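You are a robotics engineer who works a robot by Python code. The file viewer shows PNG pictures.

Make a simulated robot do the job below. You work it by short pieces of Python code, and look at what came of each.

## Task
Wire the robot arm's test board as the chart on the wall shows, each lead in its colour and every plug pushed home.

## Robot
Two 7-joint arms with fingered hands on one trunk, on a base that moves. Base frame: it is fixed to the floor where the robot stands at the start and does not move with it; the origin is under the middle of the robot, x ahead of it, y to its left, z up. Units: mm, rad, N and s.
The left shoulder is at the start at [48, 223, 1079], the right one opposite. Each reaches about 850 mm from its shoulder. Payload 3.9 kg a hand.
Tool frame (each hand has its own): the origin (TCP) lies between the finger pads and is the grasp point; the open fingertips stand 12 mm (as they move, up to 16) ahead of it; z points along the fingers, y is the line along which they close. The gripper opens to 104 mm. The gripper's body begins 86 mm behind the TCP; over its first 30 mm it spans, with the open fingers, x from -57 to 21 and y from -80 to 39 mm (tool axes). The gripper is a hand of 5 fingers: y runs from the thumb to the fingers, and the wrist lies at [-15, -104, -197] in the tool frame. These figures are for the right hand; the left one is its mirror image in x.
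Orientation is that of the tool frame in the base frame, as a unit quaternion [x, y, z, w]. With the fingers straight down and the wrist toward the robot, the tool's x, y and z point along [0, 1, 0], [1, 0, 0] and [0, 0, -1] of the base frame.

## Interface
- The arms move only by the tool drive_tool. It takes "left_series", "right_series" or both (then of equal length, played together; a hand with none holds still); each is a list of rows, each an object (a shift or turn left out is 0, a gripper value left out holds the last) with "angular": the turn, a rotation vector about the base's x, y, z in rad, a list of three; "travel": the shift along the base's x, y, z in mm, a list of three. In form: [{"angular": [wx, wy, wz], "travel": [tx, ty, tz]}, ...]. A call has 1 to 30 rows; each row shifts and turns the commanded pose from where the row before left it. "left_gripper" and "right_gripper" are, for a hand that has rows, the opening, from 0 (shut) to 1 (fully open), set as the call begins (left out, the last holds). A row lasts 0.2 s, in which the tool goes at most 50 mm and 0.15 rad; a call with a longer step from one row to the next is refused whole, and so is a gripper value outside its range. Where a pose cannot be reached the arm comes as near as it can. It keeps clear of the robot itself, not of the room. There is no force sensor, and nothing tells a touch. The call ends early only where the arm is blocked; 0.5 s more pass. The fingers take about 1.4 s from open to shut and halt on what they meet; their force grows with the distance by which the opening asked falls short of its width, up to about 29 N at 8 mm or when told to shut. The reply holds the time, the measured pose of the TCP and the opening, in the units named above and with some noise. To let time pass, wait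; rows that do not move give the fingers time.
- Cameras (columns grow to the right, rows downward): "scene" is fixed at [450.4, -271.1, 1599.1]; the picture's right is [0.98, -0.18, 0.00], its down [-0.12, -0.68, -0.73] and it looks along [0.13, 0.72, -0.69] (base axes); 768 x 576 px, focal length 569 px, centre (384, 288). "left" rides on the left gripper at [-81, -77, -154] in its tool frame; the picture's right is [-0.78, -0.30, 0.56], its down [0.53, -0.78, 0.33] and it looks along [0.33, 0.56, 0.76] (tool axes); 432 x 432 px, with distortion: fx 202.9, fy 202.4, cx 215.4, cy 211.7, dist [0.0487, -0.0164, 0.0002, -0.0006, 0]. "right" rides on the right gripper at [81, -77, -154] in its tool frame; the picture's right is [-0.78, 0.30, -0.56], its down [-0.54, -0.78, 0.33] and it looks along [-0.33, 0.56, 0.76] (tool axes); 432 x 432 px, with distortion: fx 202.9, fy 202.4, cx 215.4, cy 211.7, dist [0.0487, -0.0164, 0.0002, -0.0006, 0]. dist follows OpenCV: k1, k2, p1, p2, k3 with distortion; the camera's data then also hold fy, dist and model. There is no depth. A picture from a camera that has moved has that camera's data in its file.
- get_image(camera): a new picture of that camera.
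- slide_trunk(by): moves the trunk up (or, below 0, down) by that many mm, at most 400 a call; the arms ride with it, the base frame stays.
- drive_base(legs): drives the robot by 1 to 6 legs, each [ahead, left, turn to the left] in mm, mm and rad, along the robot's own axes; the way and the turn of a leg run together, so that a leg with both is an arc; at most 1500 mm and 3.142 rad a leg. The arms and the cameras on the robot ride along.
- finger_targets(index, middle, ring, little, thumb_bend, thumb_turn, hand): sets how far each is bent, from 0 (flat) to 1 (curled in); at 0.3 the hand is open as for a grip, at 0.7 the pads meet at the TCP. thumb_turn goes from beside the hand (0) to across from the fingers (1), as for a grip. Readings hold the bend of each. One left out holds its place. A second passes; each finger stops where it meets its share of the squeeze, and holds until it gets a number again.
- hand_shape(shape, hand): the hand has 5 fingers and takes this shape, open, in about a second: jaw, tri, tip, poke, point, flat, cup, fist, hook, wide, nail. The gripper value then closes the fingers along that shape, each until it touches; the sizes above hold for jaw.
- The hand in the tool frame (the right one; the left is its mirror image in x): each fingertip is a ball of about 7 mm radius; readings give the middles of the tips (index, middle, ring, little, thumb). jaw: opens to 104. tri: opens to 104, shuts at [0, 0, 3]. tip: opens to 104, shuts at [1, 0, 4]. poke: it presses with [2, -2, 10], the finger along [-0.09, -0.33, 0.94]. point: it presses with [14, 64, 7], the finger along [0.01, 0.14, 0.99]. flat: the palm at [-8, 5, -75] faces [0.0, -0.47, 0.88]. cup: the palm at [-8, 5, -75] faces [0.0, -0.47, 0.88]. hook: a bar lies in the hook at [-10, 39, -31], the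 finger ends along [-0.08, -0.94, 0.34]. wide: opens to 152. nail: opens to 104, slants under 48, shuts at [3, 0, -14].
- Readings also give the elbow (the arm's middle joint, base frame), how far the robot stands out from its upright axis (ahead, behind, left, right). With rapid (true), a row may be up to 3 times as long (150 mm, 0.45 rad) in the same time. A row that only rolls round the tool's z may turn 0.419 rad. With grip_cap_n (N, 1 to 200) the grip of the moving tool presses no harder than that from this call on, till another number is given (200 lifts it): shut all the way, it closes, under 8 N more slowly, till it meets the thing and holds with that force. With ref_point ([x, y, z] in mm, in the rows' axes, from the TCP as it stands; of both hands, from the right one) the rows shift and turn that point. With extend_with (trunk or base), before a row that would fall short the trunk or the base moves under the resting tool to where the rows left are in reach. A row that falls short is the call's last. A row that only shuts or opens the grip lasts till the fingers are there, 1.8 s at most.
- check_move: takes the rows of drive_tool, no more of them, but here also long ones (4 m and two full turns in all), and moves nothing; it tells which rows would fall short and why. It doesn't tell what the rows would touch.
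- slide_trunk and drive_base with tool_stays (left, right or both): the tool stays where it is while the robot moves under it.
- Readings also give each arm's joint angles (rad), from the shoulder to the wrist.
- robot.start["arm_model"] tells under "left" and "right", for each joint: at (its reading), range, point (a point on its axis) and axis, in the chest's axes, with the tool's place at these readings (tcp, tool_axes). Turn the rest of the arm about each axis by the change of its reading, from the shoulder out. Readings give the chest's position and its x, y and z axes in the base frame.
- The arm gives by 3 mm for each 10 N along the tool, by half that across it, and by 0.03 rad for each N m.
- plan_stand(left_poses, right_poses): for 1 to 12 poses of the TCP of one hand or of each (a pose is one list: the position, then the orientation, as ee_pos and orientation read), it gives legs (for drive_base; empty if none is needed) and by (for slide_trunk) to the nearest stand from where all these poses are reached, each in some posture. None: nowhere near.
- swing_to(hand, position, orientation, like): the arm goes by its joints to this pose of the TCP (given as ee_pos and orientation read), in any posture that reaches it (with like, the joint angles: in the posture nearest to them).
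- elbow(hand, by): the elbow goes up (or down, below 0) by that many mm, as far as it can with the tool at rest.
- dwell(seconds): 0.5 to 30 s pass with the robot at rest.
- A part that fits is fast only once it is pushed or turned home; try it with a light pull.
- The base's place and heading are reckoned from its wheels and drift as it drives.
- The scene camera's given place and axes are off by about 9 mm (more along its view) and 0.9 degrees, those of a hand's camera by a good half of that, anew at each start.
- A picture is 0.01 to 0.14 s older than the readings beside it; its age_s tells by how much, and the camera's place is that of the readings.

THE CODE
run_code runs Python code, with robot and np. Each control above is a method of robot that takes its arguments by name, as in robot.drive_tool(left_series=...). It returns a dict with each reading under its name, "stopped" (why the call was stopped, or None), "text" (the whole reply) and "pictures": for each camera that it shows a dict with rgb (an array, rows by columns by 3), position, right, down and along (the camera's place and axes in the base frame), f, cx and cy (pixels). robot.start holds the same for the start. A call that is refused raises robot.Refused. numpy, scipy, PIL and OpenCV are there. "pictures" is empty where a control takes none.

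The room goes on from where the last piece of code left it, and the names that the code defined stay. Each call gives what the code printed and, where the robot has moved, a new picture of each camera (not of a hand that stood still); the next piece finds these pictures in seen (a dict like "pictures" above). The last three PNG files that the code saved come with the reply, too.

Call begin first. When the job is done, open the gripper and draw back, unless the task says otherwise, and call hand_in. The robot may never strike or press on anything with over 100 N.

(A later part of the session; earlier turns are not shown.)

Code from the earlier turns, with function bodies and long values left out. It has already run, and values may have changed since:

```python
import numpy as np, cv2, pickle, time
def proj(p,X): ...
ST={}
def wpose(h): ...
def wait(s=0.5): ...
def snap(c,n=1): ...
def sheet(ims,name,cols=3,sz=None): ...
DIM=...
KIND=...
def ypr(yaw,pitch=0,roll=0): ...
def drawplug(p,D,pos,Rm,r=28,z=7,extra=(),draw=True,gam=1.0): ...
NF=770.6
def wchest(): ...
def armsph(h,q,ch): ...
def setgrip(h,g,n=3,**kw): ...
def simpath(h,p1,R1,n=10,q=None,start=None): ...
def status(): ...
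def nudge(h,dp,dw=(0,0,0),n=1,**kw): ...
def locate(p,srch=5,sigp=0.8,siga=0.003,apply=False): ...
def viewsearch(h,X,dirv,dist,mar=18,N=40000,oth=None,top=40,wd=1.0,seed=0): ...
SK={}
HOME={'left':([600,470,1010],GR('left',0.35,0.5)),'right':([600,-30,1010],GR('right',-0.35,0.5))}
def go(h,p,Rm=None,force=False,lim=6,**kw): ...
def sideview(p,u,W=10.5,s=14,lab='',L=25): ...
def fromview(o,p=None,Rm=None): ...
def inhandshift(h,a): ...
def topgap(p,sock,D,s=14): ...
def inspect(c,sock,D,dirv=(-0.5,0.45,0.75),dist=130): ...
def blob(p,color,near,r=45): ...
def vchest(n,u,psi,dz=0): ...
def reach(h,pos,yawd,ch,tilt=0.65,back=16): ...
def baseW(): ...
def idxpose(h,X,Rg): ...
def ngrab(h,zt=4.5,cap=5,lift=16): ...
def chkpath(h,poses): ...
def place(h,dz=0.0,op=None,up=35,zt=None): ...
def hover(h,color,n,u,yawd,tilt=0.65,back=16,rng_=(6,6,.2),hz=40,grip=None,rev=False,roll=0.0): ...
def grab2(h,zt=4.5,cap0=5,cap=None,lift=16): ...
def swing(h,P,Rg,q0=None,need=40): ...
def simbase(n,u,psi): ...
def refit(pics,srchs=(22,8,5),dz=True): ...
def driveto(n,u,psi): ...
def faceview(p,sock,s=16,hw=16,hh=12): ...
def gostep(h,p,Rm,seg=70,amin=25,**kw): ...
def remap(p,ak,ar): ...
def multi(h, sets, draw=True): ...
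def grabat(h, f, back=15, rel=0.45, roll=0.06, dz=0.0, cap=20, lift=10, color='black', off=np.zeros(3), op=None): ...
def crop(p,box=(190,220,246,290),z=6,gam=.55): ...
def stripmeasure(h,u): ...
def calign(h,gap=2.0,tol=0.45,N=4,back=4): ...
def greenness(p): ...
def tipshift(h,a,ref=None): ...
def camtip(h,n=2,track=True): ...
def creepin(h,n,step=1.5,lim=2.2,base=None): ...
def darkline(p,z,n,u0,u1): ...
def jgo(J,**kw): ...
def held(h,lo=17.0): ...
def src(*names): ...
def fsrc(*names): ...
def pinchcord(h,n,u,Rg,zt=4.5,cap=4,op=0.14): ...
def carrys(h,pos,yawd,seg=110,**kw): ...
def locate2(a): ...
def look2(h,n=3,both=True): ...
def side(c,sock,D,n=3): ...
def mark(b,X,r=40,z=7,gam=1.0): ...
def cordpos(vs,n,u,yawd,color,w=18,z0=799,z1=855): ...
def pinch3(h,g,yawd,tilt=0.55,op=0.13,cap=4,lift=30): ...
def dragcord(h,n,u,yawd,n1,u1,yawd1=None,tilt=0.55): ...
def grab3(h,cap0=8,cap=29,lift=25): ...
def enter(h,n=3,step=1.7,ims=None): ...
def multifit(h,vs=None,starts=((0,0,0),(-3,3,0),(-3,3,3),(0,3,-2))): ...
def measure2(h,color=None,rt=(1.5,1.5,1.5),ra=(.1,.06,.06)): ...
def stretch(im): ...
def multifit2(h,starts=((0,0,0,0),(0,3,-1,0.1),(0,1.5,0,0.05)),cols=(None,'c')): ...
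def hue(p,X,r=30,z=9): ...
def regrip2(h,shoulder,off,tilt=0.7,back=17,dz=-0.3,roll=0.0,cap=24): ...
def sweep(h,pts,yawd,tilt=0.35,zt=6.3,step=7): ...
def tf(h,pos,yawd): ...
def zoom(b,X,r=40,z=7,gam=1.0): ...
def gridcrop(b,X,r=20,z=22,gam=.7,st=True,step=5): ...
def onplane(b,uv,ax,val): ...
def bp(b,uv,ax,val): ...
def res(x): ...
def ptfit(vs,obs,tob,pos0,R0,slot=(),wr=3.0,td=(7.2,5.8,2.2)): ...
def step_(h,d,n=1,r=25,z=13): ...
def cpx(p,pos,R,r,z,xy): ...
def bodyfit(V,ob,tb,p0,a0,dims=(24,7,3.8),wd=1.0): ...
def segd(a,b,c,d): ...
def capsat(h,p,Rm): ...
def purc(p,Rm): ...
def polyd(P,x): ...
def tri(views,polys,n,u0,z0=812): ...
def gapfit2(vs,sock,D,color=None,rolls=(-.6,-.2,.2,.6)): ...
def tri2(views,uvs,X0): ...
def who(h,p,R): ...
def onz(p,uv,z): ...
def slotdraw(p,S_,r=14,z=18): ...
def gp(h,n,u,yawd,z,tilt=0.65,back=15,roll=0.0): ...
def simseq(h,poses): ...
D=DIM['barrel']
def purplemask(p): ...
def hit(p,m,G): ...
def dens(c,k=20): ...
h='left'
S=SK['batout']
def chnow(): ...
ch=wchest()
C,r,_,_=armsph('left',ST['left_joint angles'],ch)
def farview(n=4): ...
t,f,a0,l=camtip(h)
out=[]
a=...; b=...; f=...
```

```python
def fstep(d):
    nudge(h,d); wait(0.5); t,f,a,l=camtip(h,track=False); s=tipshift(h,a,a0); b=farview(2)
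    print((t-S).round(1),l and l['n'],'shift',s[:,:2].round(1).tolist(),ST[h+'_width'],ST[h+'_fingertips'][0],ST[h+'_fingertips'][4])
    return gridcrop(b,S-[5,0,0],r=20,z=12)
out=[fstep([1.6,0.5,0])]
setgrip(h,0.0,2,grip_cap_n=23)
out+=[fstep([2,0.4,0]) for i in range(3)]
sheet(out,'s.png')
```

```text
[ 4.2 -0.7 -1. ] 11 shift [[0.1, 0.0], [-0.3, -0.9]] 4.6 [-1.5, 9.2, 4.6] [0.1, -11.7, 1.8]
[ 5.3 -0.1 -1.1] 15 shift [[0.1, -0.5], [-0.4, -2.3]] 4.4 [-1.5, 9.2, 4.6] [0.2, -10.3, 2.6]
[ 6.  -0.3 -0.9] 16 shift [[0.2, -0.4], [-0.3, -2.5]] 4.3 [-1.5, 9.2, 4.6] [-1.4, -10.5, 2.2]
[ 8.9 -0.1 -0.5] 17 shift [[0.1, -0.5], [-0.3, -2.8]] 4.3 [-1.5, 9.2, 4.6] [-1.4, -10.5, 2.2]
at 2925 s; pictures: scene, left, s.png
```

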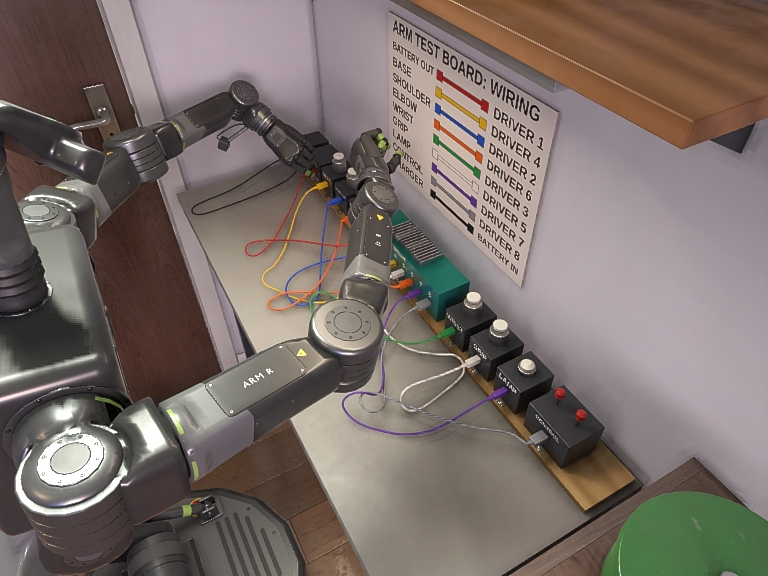

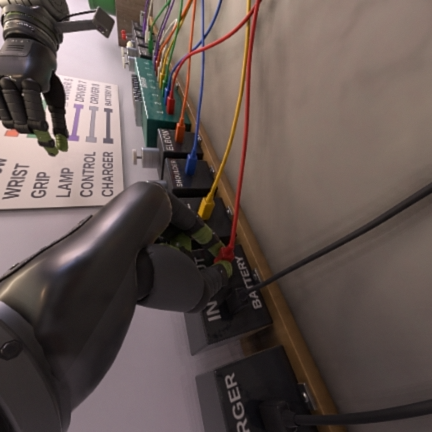

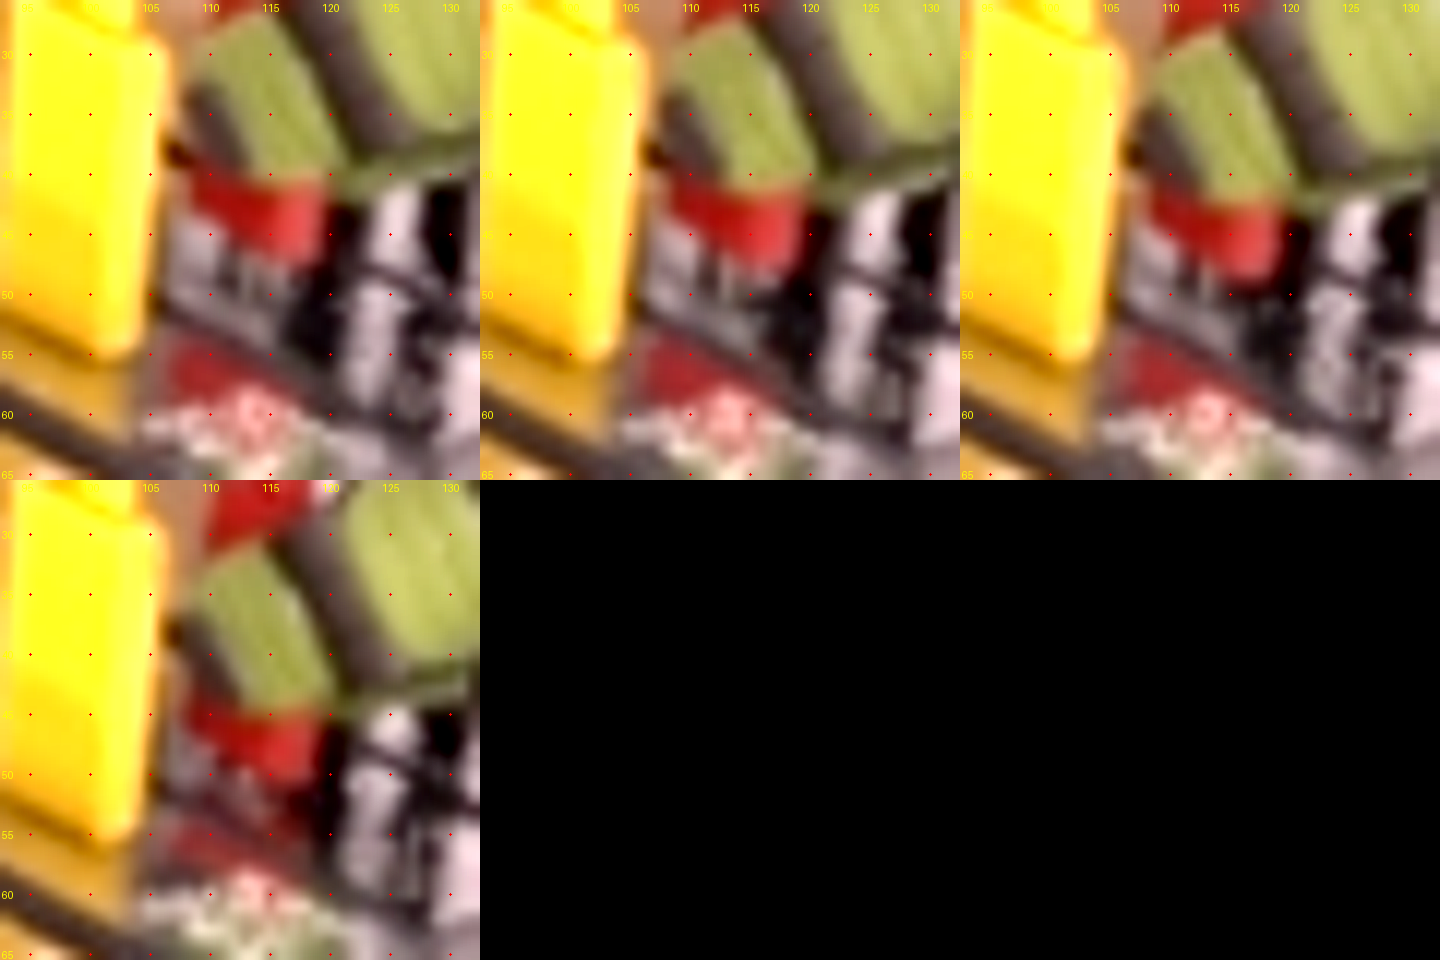

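```python
setgrip(h,0.0,2,grip_cap_n=28)
out=[fstep([1.8,0.3,0.2]) for i in range(3)]
sheet(out,'s.png')
```

```text
[11.  -0.1 -0.4] 16 shift [[-0.0, -0.3], [-0.1, -2.1]] 4.1 [-1.2, 9.5, 4.4] [0.4, -10.7, 1.7]
[11.2 -0.  -0.5] 16 shift [[-0.1, -0.4], [0.0, -2.1]] 4.1 [-1.2, 9.5, 4.4] [0.4, -10.7, 1.7]
[11.6  0.1 -0.6] 15 shift [[0.1, -0.7], [-0.0, -2.4]] 4.2 [-1.2, 9.5, 4.4] [-1.6, -9.9, 2.1]
at 2929 s; pictures: scene, s.png
```

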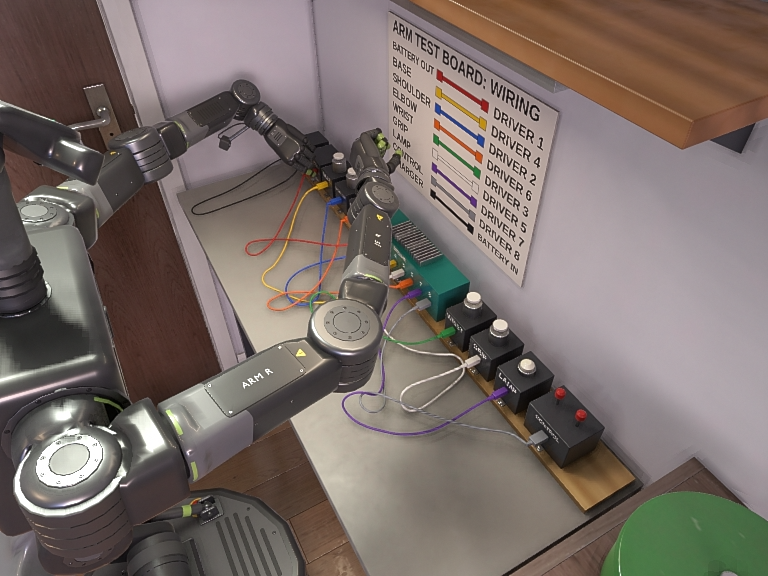

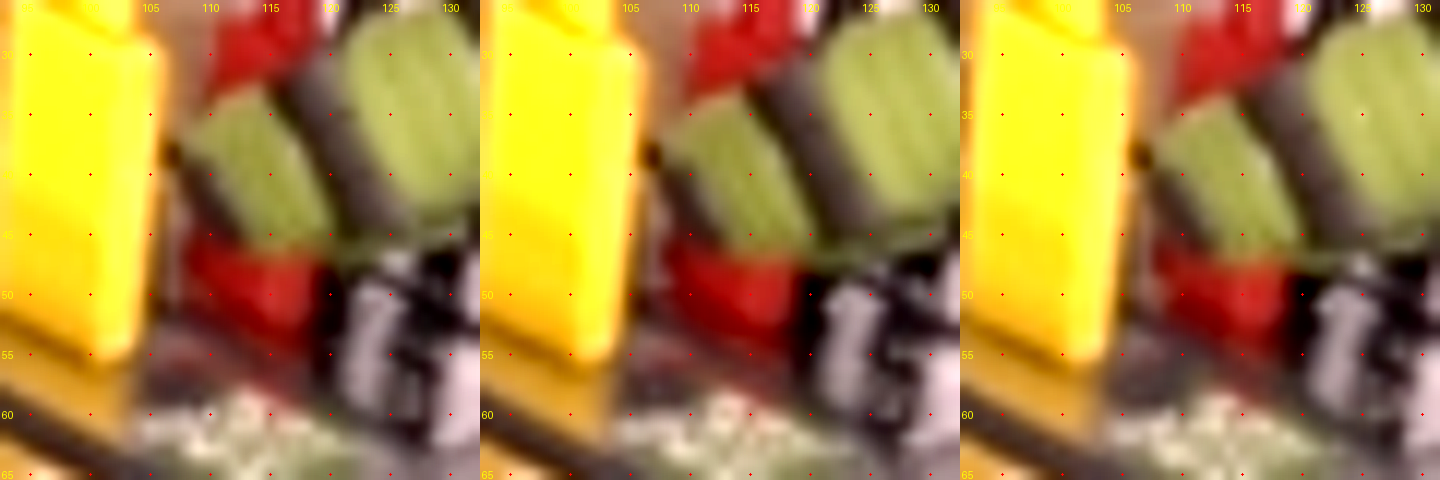

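```python
nudge(h,[-6,-0.8,0],n=2); setgrip(h,(D['W']+5)/104,6); nudge(h,[-6,0,14],n=2); nudge(h,[-14,0,20],n=2); wait(0.5)
vs=look2(h); f=gapfit2(vs,'batout',D,'red')
sheet([drawplug(vs[0],D,f['pos'],f['R'],r=30,z=11,gam=.6),drawplug(vs[1],D,f['pos'],f['R'],r=22,z=15,gam=.6),gridcrop(vs[1],S-[5,0,0],r=22,z=15)],'s.png'); status()
```

```text
left loc (20, 1.3, 0.08); right loc (15, 2.37, 0.09); batout gap 0.9 [ 1.8  0.7 10.7] 0.49
left [735.6 729.8 886.3] q [ 1.38  1.14 -1.06  0.79  2.19 -1.38 -2.26] elb [ 353.  700. 1039.] w 16.2 clr hand 22 arm 68
right [ 834.5  464.7 1020. ] q [ 1.57 -0.16 -1.45  0.86  0.34  0.04 -0.28] elb [ 524.   37. 1036.] w 16.6 clr hand 45 arm 145
at 2933 s; pictures: scene, left, s.png
```

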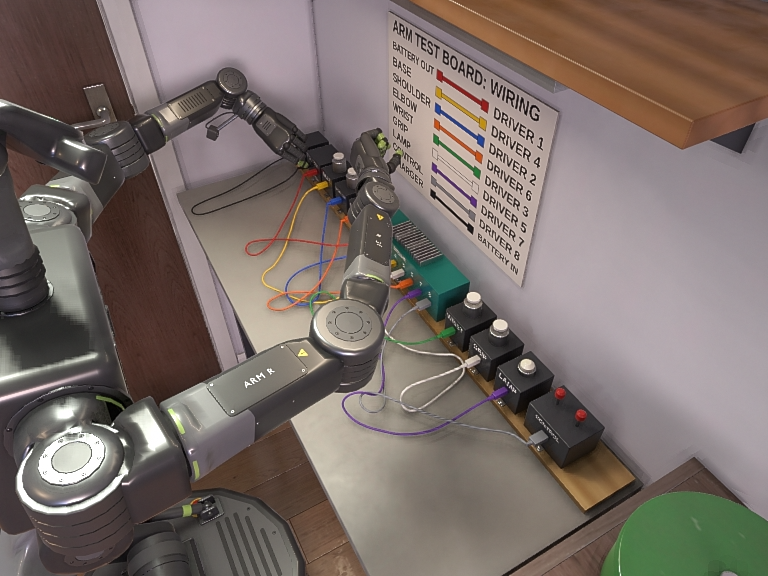

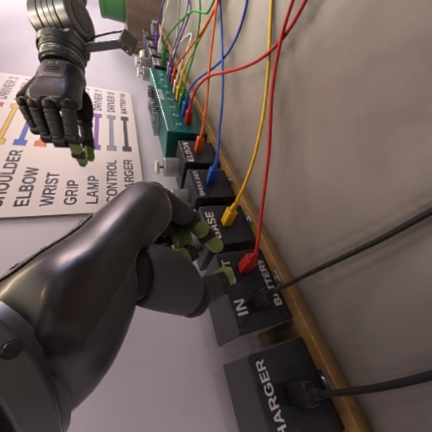

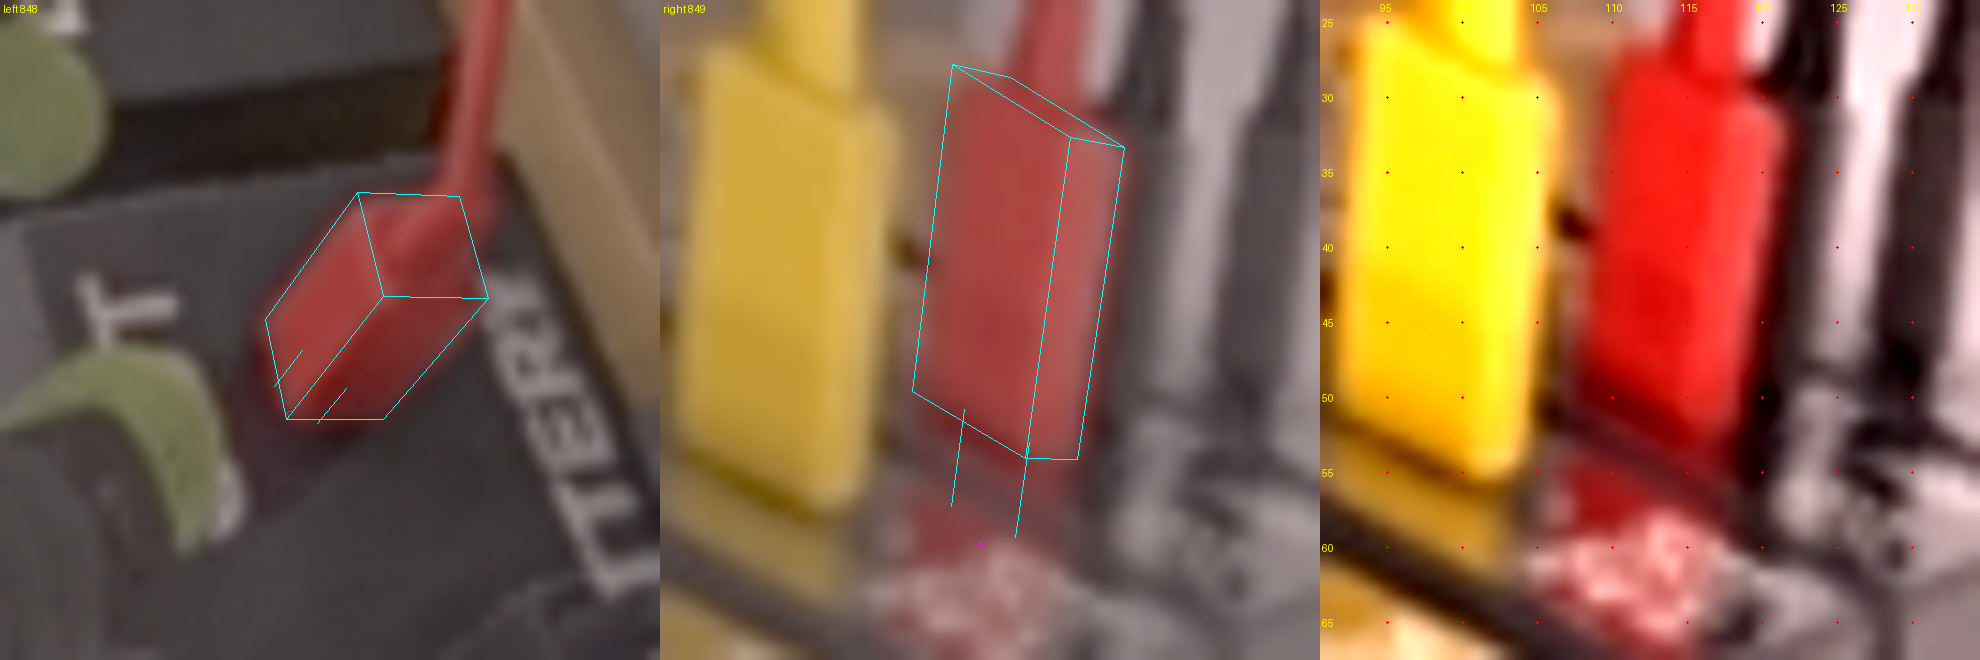

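```python
for n in ['topgap','sideview','via']: fsrc(n)
bfar=snap('right',4); locate(bfar,apply=True)
for s_,c_ in (('base','yellow'),('shoulder','blue'),('elbow','orange')): gapfit2([bfar,vs[0]],s_,D,c_)
fromview('right'); status()
```

```text
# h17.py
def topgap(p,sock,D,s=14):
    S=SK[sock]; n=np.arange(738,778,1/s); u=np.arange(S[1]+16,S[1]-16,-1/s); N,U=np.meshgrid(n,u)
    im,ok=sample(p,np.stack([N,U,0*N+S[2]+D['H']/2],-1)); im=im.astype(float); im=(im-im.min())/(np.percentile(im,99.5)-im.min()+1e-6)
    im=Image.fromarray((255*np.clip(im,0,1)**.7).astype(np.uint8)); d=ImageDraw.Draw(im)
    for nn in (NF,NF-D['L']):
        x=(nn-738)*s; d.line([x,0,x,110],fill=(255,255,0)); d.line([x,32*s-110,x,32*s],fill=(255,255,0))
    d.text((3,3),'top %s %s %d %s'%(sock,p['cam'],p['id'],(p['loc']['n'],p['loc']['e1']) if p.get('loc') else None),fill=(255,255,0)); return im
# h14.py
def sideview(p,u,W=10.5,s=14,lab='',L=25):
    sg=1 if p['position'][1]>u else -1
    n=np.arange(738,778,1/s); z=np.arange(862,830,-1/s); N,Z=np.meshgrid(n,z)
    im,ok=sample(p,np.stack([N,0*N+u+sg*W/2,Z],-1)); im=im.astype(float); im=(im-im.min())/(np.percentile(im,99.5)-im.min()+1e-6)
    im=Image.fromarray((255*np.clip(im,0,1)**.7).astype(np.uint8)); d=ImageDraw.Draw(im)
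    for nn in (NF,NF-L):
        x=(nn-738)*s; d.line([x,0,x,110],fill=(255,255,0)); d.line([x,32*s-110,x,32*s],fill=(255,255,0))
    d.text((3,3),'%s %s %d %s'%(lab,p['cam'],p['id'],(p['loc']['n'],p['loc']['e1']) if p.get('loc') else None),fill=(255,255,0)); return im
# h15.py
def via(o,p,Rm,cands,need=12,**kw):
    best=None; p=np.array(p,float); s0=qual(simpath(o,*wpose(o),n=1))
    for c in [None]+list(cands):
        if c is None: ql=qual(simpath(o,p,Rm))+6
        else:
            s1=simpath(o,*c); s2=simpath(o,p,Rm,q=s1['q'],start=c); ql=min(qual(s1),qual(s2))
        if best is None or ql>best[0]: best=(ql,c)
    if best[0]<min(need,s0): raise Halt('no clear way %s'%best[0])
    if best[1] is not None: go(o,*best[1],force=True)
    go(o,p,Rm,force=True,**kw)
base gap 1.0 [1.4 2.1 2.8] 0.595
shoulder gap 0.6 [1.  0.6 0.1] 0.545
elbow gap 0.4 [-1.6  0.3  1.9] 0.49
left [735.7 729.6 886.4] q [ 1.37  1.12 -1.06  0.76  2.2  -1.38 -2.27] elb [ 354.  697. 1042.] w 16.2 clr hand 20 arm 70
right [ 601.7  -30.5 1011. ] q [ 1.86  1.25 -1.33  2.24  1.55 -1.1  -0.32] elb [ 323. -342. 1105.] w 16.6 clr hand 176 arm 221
at 2937 s; pictures: scene, right
```

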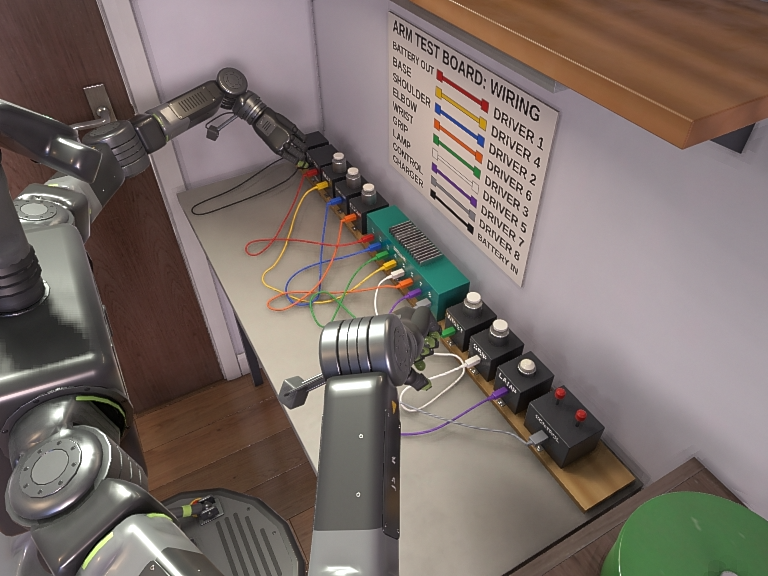

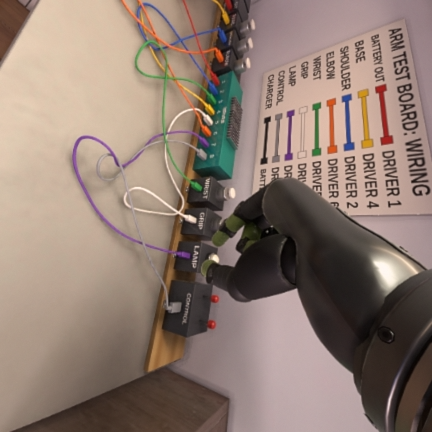

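```python
p,Rm=wpose('left'); go('left',p+[-50,-40,70],Rm)
for dv in ((-0.5,0.45,0.75),(-0.35,0.2,0.9),(-0.45,-0.2,0.85)):
    v=viewsearch('left',SK['batout']-[6,0,0],np.array(dv),130,mar=20); print(dv,None if v is None else {k:a for k,a in v.items() if k!='R'})
```

```text
(-0.5, 0.45, 0.75) {'p': array([843.062, 708.483, 992.79 ]), 'dir': array([-0.53,  0.46,  0.71]), 'dist': 155, 'ytr': array([-0.08,  1.4 ,  0.24]), 'uv': (40, 60), 'cost': np.float64(1.9)}
(-0.35, 0.2, 0.9) {'p': array([727.77 , 633.552, 837.908]), 'dir': array([-0.52,  0.13,  0.84]), 'dist': 157, 'ytr': array([-0.89,  0.26,  0.22]), 'uv': (97, 357), 'cost': np.float64(4.6)}
(-0.45, -0.2, 0.85) {'p': array([715.855, 609.643, 848.88 ]), 'dir': array([-0.42, -0.07,  0.9 ]), 'dist': 172, 'ytr': array([-0.96,  0.13,  0.18]), 'uv': (37, 379), 'cost': np.float64(5.4)}
at 2938 s; pictures: scene, left
```

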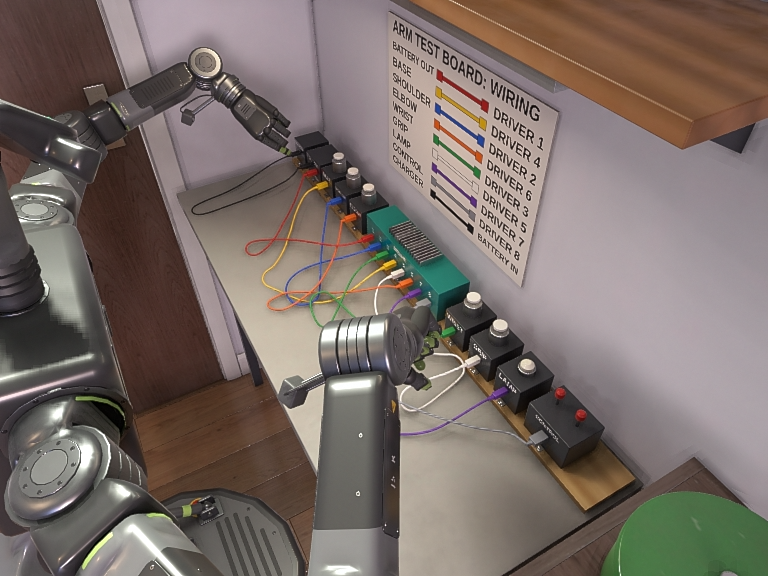

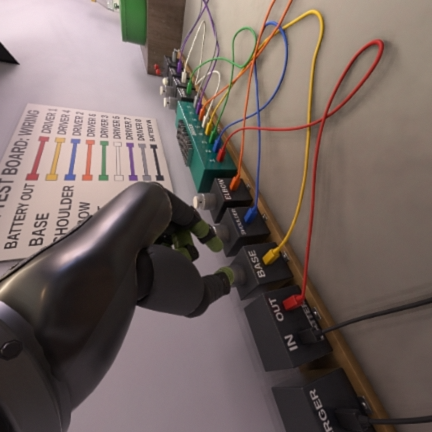

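```python
ims=inspect('left','batout',D); b=snap('left',4); b['loc']=locate(b,apply=True)
f=gapfit2([b],'batout',D,'red'); f2=gapfit2([b],'base',D,'yellow')
ims+=[topgap(b,'base',D),sideview(b,SK['base'][1],D['W'],lab='base'),topgap(b,'batin',DIM['usbc']),sideview(b,SK['batin'][1],DIM['usbc']['W'],lab='batin')]
sheet(ims,'s.png'); sheet([drawplug(b,D,f['pos'],f['R'],r=30,z=11,gam=.6),gridcrop(b,SK['batout']-[8,0,0],r=30,z=11),gridcrop(b,SK['base']-[8,0,0],r=30,z=11)],'g.png'); status()
```

```text
{'p': array([843.062, 708.483, 992.79 ]), 'dir': array([-0.53,  0.46,  0.71]), 'dist': 155, 'ytr': array([-0.08,  1.4 ,  0.24]), 'uv': (40, 60), 'cost': np.float64(1.9)}
batout gap 0.4 [0.4 0.2 7.9] 0.487
batout gap 0.3 [-0.6 -2.5 11.2] 0.644
base gap 1.1 [-1.5 -2.4 -2.2] 0.682
left [841.8 707.6 993.6] q [ 1.38  1.   -0.85  0.7   2.3  -1.16 -2.94] elb [ 387.  679. 1033.] w 16.2 clr hand 41 arm 95
right [ 601.7  -30.7 1011.1] q [ 1.86  1.25 -1.33  2.24  1.56 -1.11 -0.32] elb [ 323. -341. 1104.] w 16.6 clr hand 176 arm 220
at 2940 s; pictures: scene, left, s.png, g.png
```

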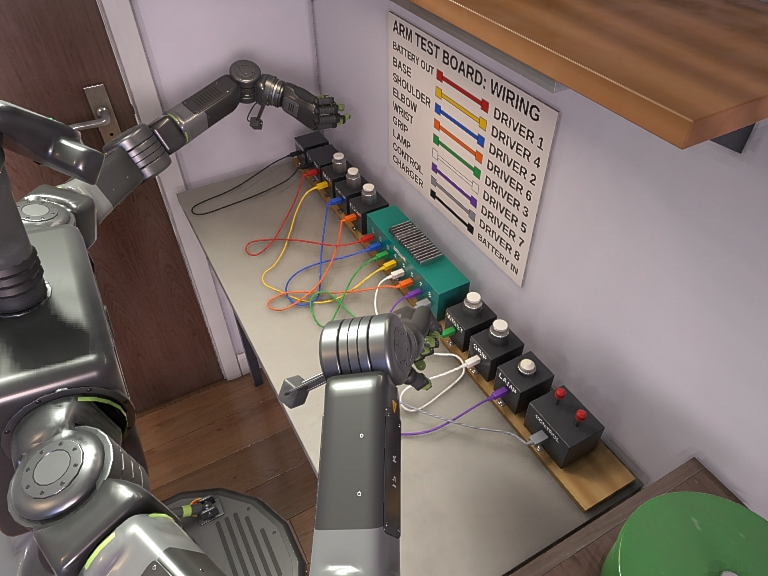

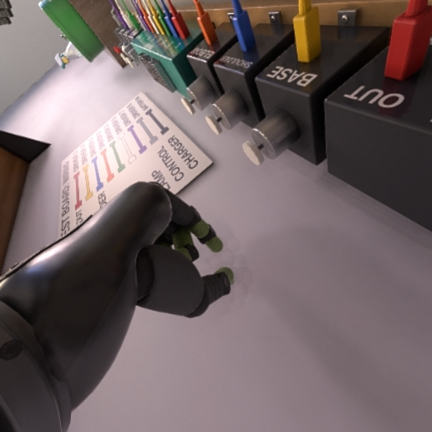

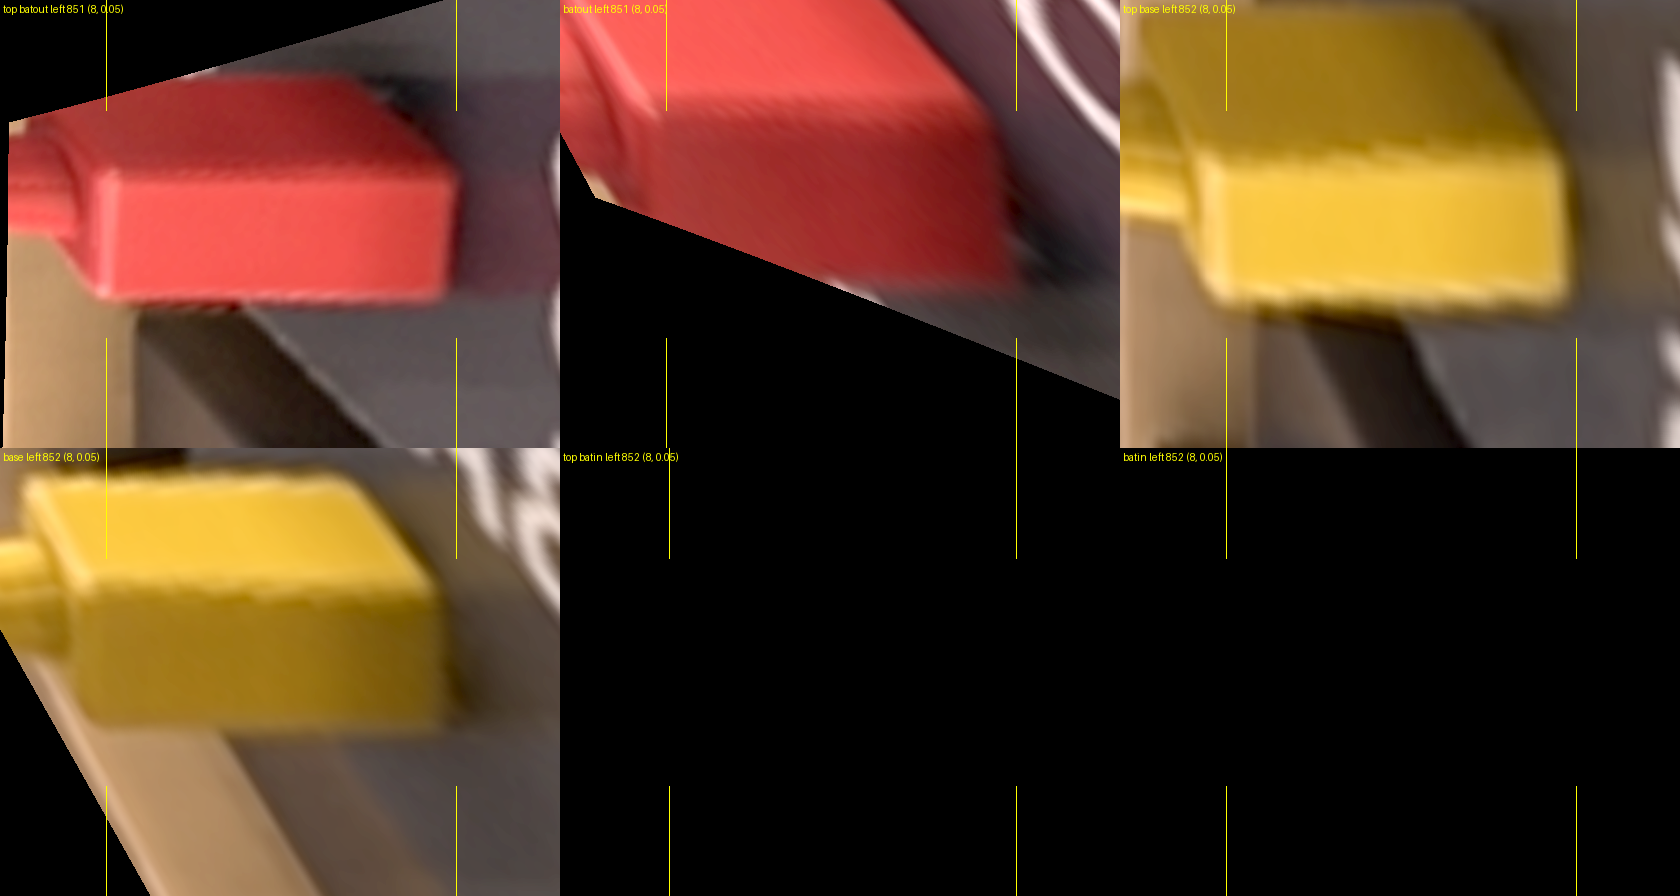

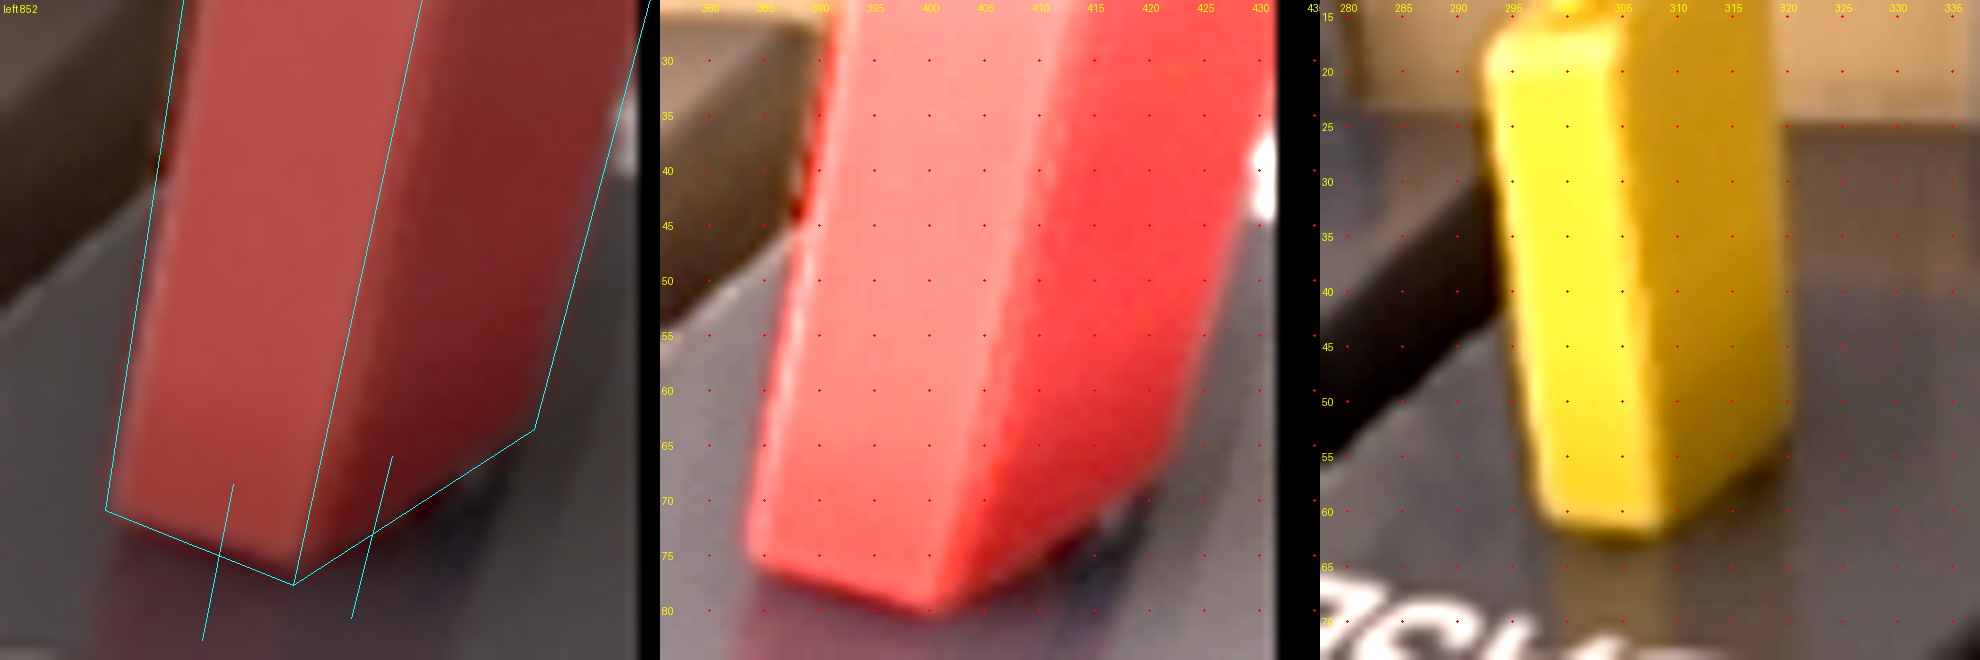

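```python
PA,RA=wpose('left'); PA=PA+[-12,0,0]
for u in (800,780,760,740,650,575,500,430,360,290,220):
    s=simpath('left',[PA[0],u,PA[2]],RA); print(u,{k:(v if k!='q' else np.round(v,2).tolist()) for k,v in s.items()})
```

```text
800 {'hand': -19, 'tips': 23, 'arm': 56, 'pair': 496, 'err': 0.172, 'q': [1.38, 0.9, -0.28, 0.38, 1.76, -1.38, -2.98]}
780 {'hand': -10, 'tips': 23, 'arm': 63, 'pair': 496, 'err': 0.12, 'q': [1.38, 0.89, -0.27, 0.4, 1.76, -1.4, -2.98]}
760 {'hand': 1, 'tips': 23, 'arm': 74, 'pair': 497, 'err': 0.043, 'q': [1.37, 0.83, -0.07, 0.44, 1.57, -1.45, -2.98]}
740 {'hand': 11, 'tips': 24, 'arm': 77, 'pair': 507, 'err': 0.001, 'q': [1.36, 0.89, -0.41, 0.49, 1.91, -1.37, -2.98]}
650 {'hand': 43, 'tips': 23, 'arm': 85, 'pair': 521, 'err': 0.001, 'q': [1.25, 1.11, -0.86, 1.08, 2.32, -0.93, -2.79]}
575 {'hand': 43, 'tips': 23, 'arm': 83, 'pair': 513, 'err': 0.0, 'q': [1.23, 1.13, -0.93, 1.34, 2.23, -0.71, -2.59]}
500 {'hand': 43, 'tips': 23, 'arm': 85, 'pair': 441, 'err': 0.0, 'q': [1.3, 1.1, -1.06, 1.53, 2.03, -0.54, -2.33]}
430 {'hand': 43, 'tips': 23, 'arm': 86, 'pair': 376, 'err': 0.0, 'q': [1.42, 1.03, -1.23, 1.64, 1.72, -0.41, -1.96]}
360 {'hand': 43, 'tips': 24, 'arm': 87, 'pair': 313, 'err': 0.001, 'q': [1.51, 0.92, -1.36, 1.7, 1.27, -0.37, -1.46]}
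290 {'hand': 43, 'tips': 23, 'arm': 87, 'pair': 252, 'err': 0.001, 'q': [1.48, 0.76, -1.31, 1.72, 0.92, -0.47, -1.13]}
220 {'hand': 43, 'tips': 23, 'arm': 88, 'pair': 193, 'err': 0.001, 'q': [1.45, 0.58, -1.28, 1.68, 0.72, -0.58, -0.97]}
at 2940 s; pictures: none, as the robot has not moved
```

```python
COL=dict(charger='black',batin='black',batout='red',base='yellow',shoulder='blue',elbow='orange',d1='red',d2='blue',d3='green',d4='yellow',d5='white',d6='orange',d7='purple',d8='grey',wrist='green',grip='white',lamp='purple',control='grey')
AUD={}
def audit(c,socks,n=4):
    wait(0.6); b=snap(c,n); b['loc']=locate(b,apply=True); out=[]; print('loc',b['loc'] and (b['loc']['n'],b['loc']['e1']))
    for s_ in socks:
        D_=DIM[KIND[COL[s_]]]; f=gapfit2([b],s_,D_,COL[s_],rolls=(-.6,-.2,.2,.6) if D_['ph'] is None else (0,)); AUD[s_]=(round(NF-f['pos'][0],1),b); out.append(topgap(b,s_,D_))
    return out
out=[]
for u,ss in ((640,['base']),(565,['shoulder']),(490,['elbow']),(408,['d1','d2']),(345,['d3','d4'])):
    go('left',[PA[0],u,PA[2]],RA); out+=audit('left',ss)
sheet([o.resize((480,384)) for o in out],'s.png')
```

```text
loc (8, 0.07)
base gap 0.3 [ 3.1  2.5 -1.9] 0.693
loc (4, 0.07)
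shoulder gap 0.9 [-0.7 -2.7  6.7] 0.694
loc (4, 0.06)
elbow gap 0.2 [-0.8 -2.  11.2] 0.687
loc (12, 0.1)
d1 gap 0.2 [  1.1   0.4 -10. ] 0.793
d2 gap 0.6 [-1.4 -2.4 -9. ] 0.719
loc (24, 0.09)
d3 gap 0.8 [-1.7 -1.8  1.4] 0.661
d4 gap 1.5 [ 0.8 -2.3 -6.2] 0.789
at 2948 s; pictures: scene, left, s.png
```

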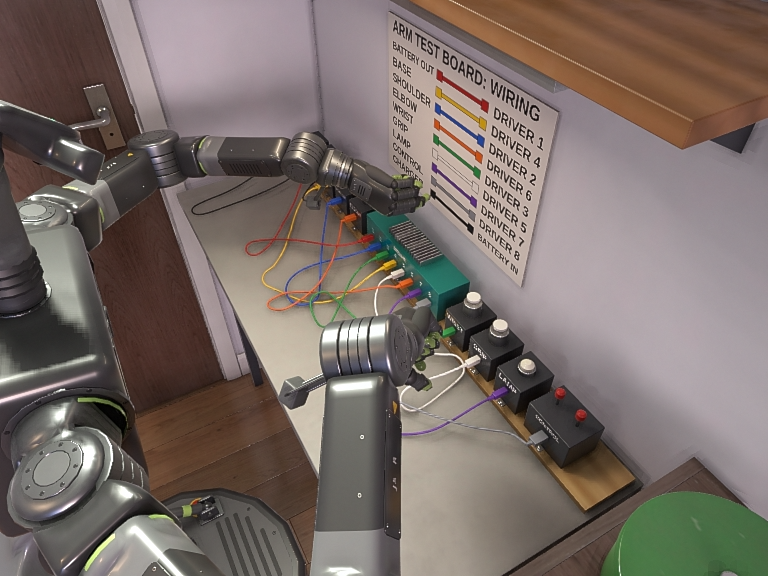

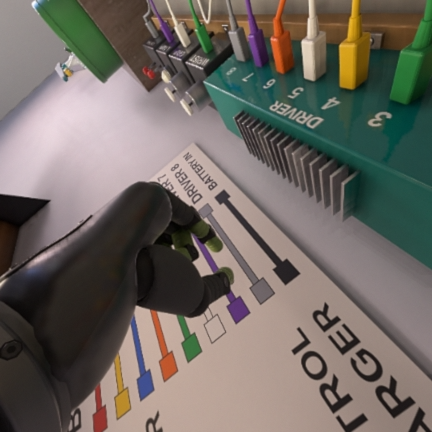

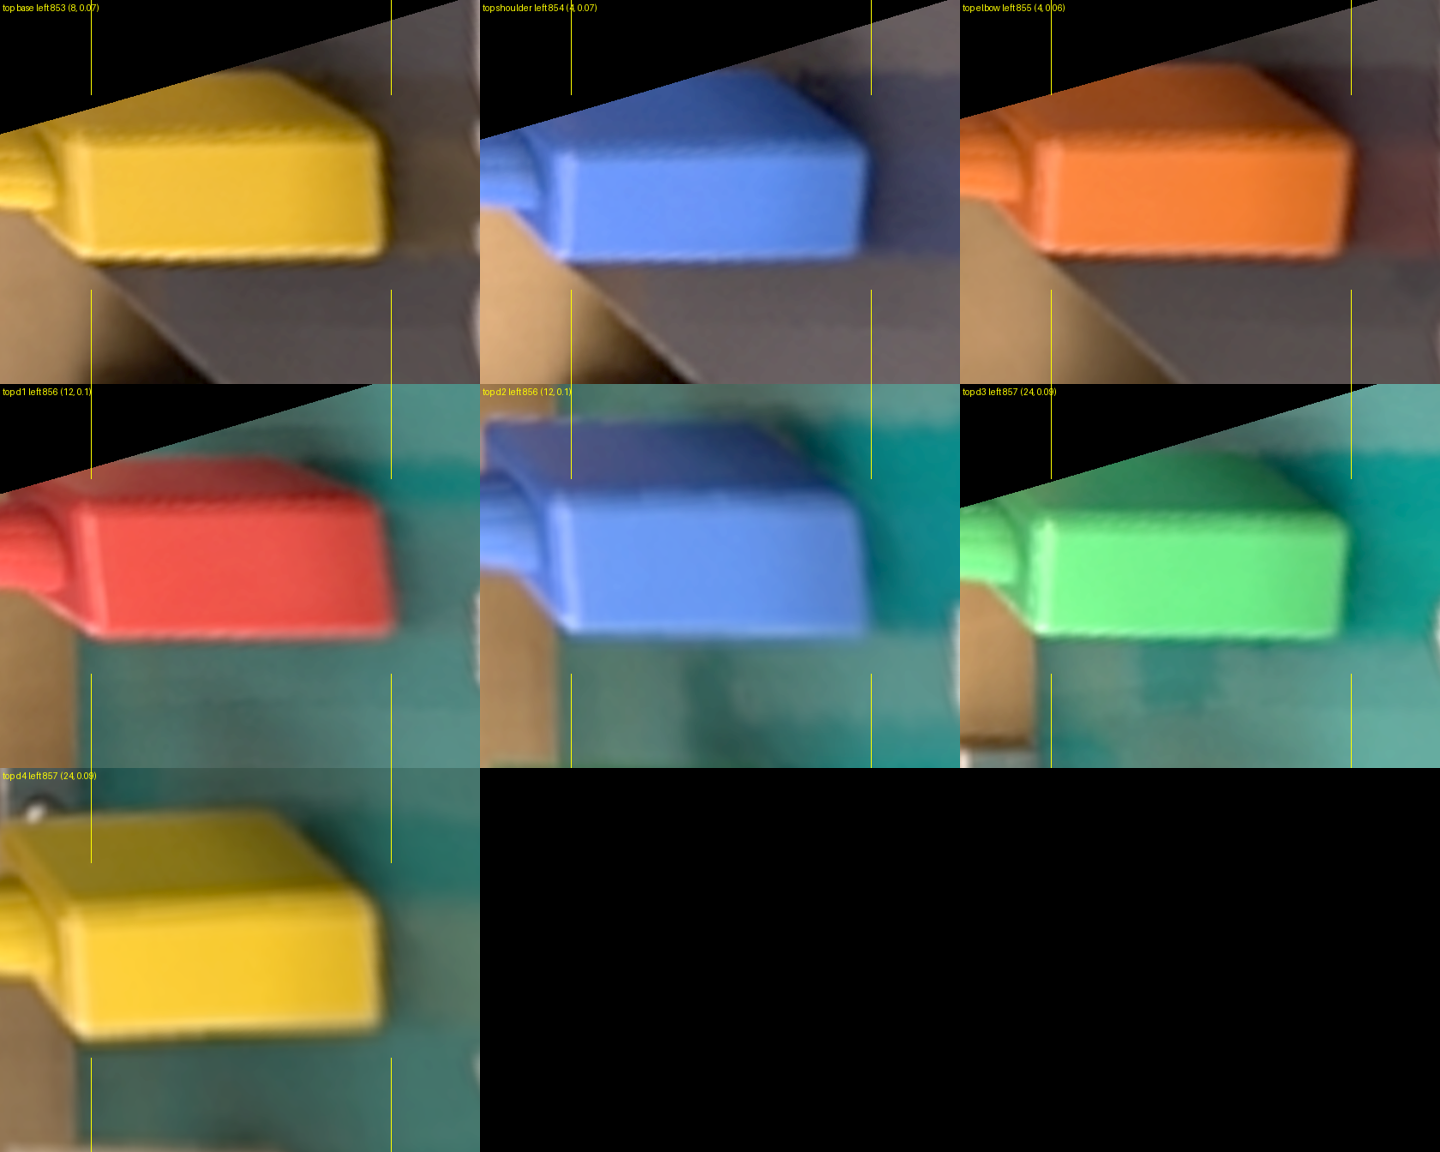

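```python
out=[]
gostep('right',np.array([600,-80,1030.]),HOME['right'][1])
for u,ss in ((312,['d4']),(280,['d5','d6']),(216,['d7','d8'])):
    go('left',[PA[0],u,PA[2]],RA); out+=audit('left',ss)
sheet([o.resize((560,448)) for o in out],'s.png'); status()
```

```text
right clear [168]
loc (14, 0.09)
d4 gap 1.5 [ 1.9 -2.4 -3.3] 0.808
loc (11, 0.1)
d5 gap 0.3 [ 0.5  3.3 -2.5] 0.667
d6 gap 0.2 [1.  1.9 4.9] 0.744
loc (13, 0.05)
d7 gap 0.4 [ 1.7  2.5 -6. ] 0.695
d8 gap 1.2 [ 1.5  4.4 -2.4] 0.4
left [830.3 216.1 992.1] q [ 1.38  0.55 -1.17  1.68  0.72 -0.64 -1.06] elb [481. 564. 995.] w 16.2 clr hand 53 arm 125
right [ 601.1  -80.9 1029.7] q [ 1.87  1.36 -1.28  2.18  1.69 -1.14 -0.5 ] elb [ 289. -353. 1101.] w 16.6 clr hand 168 arm 236
at 2954 s; pictures: scene, right, left, s.png
```

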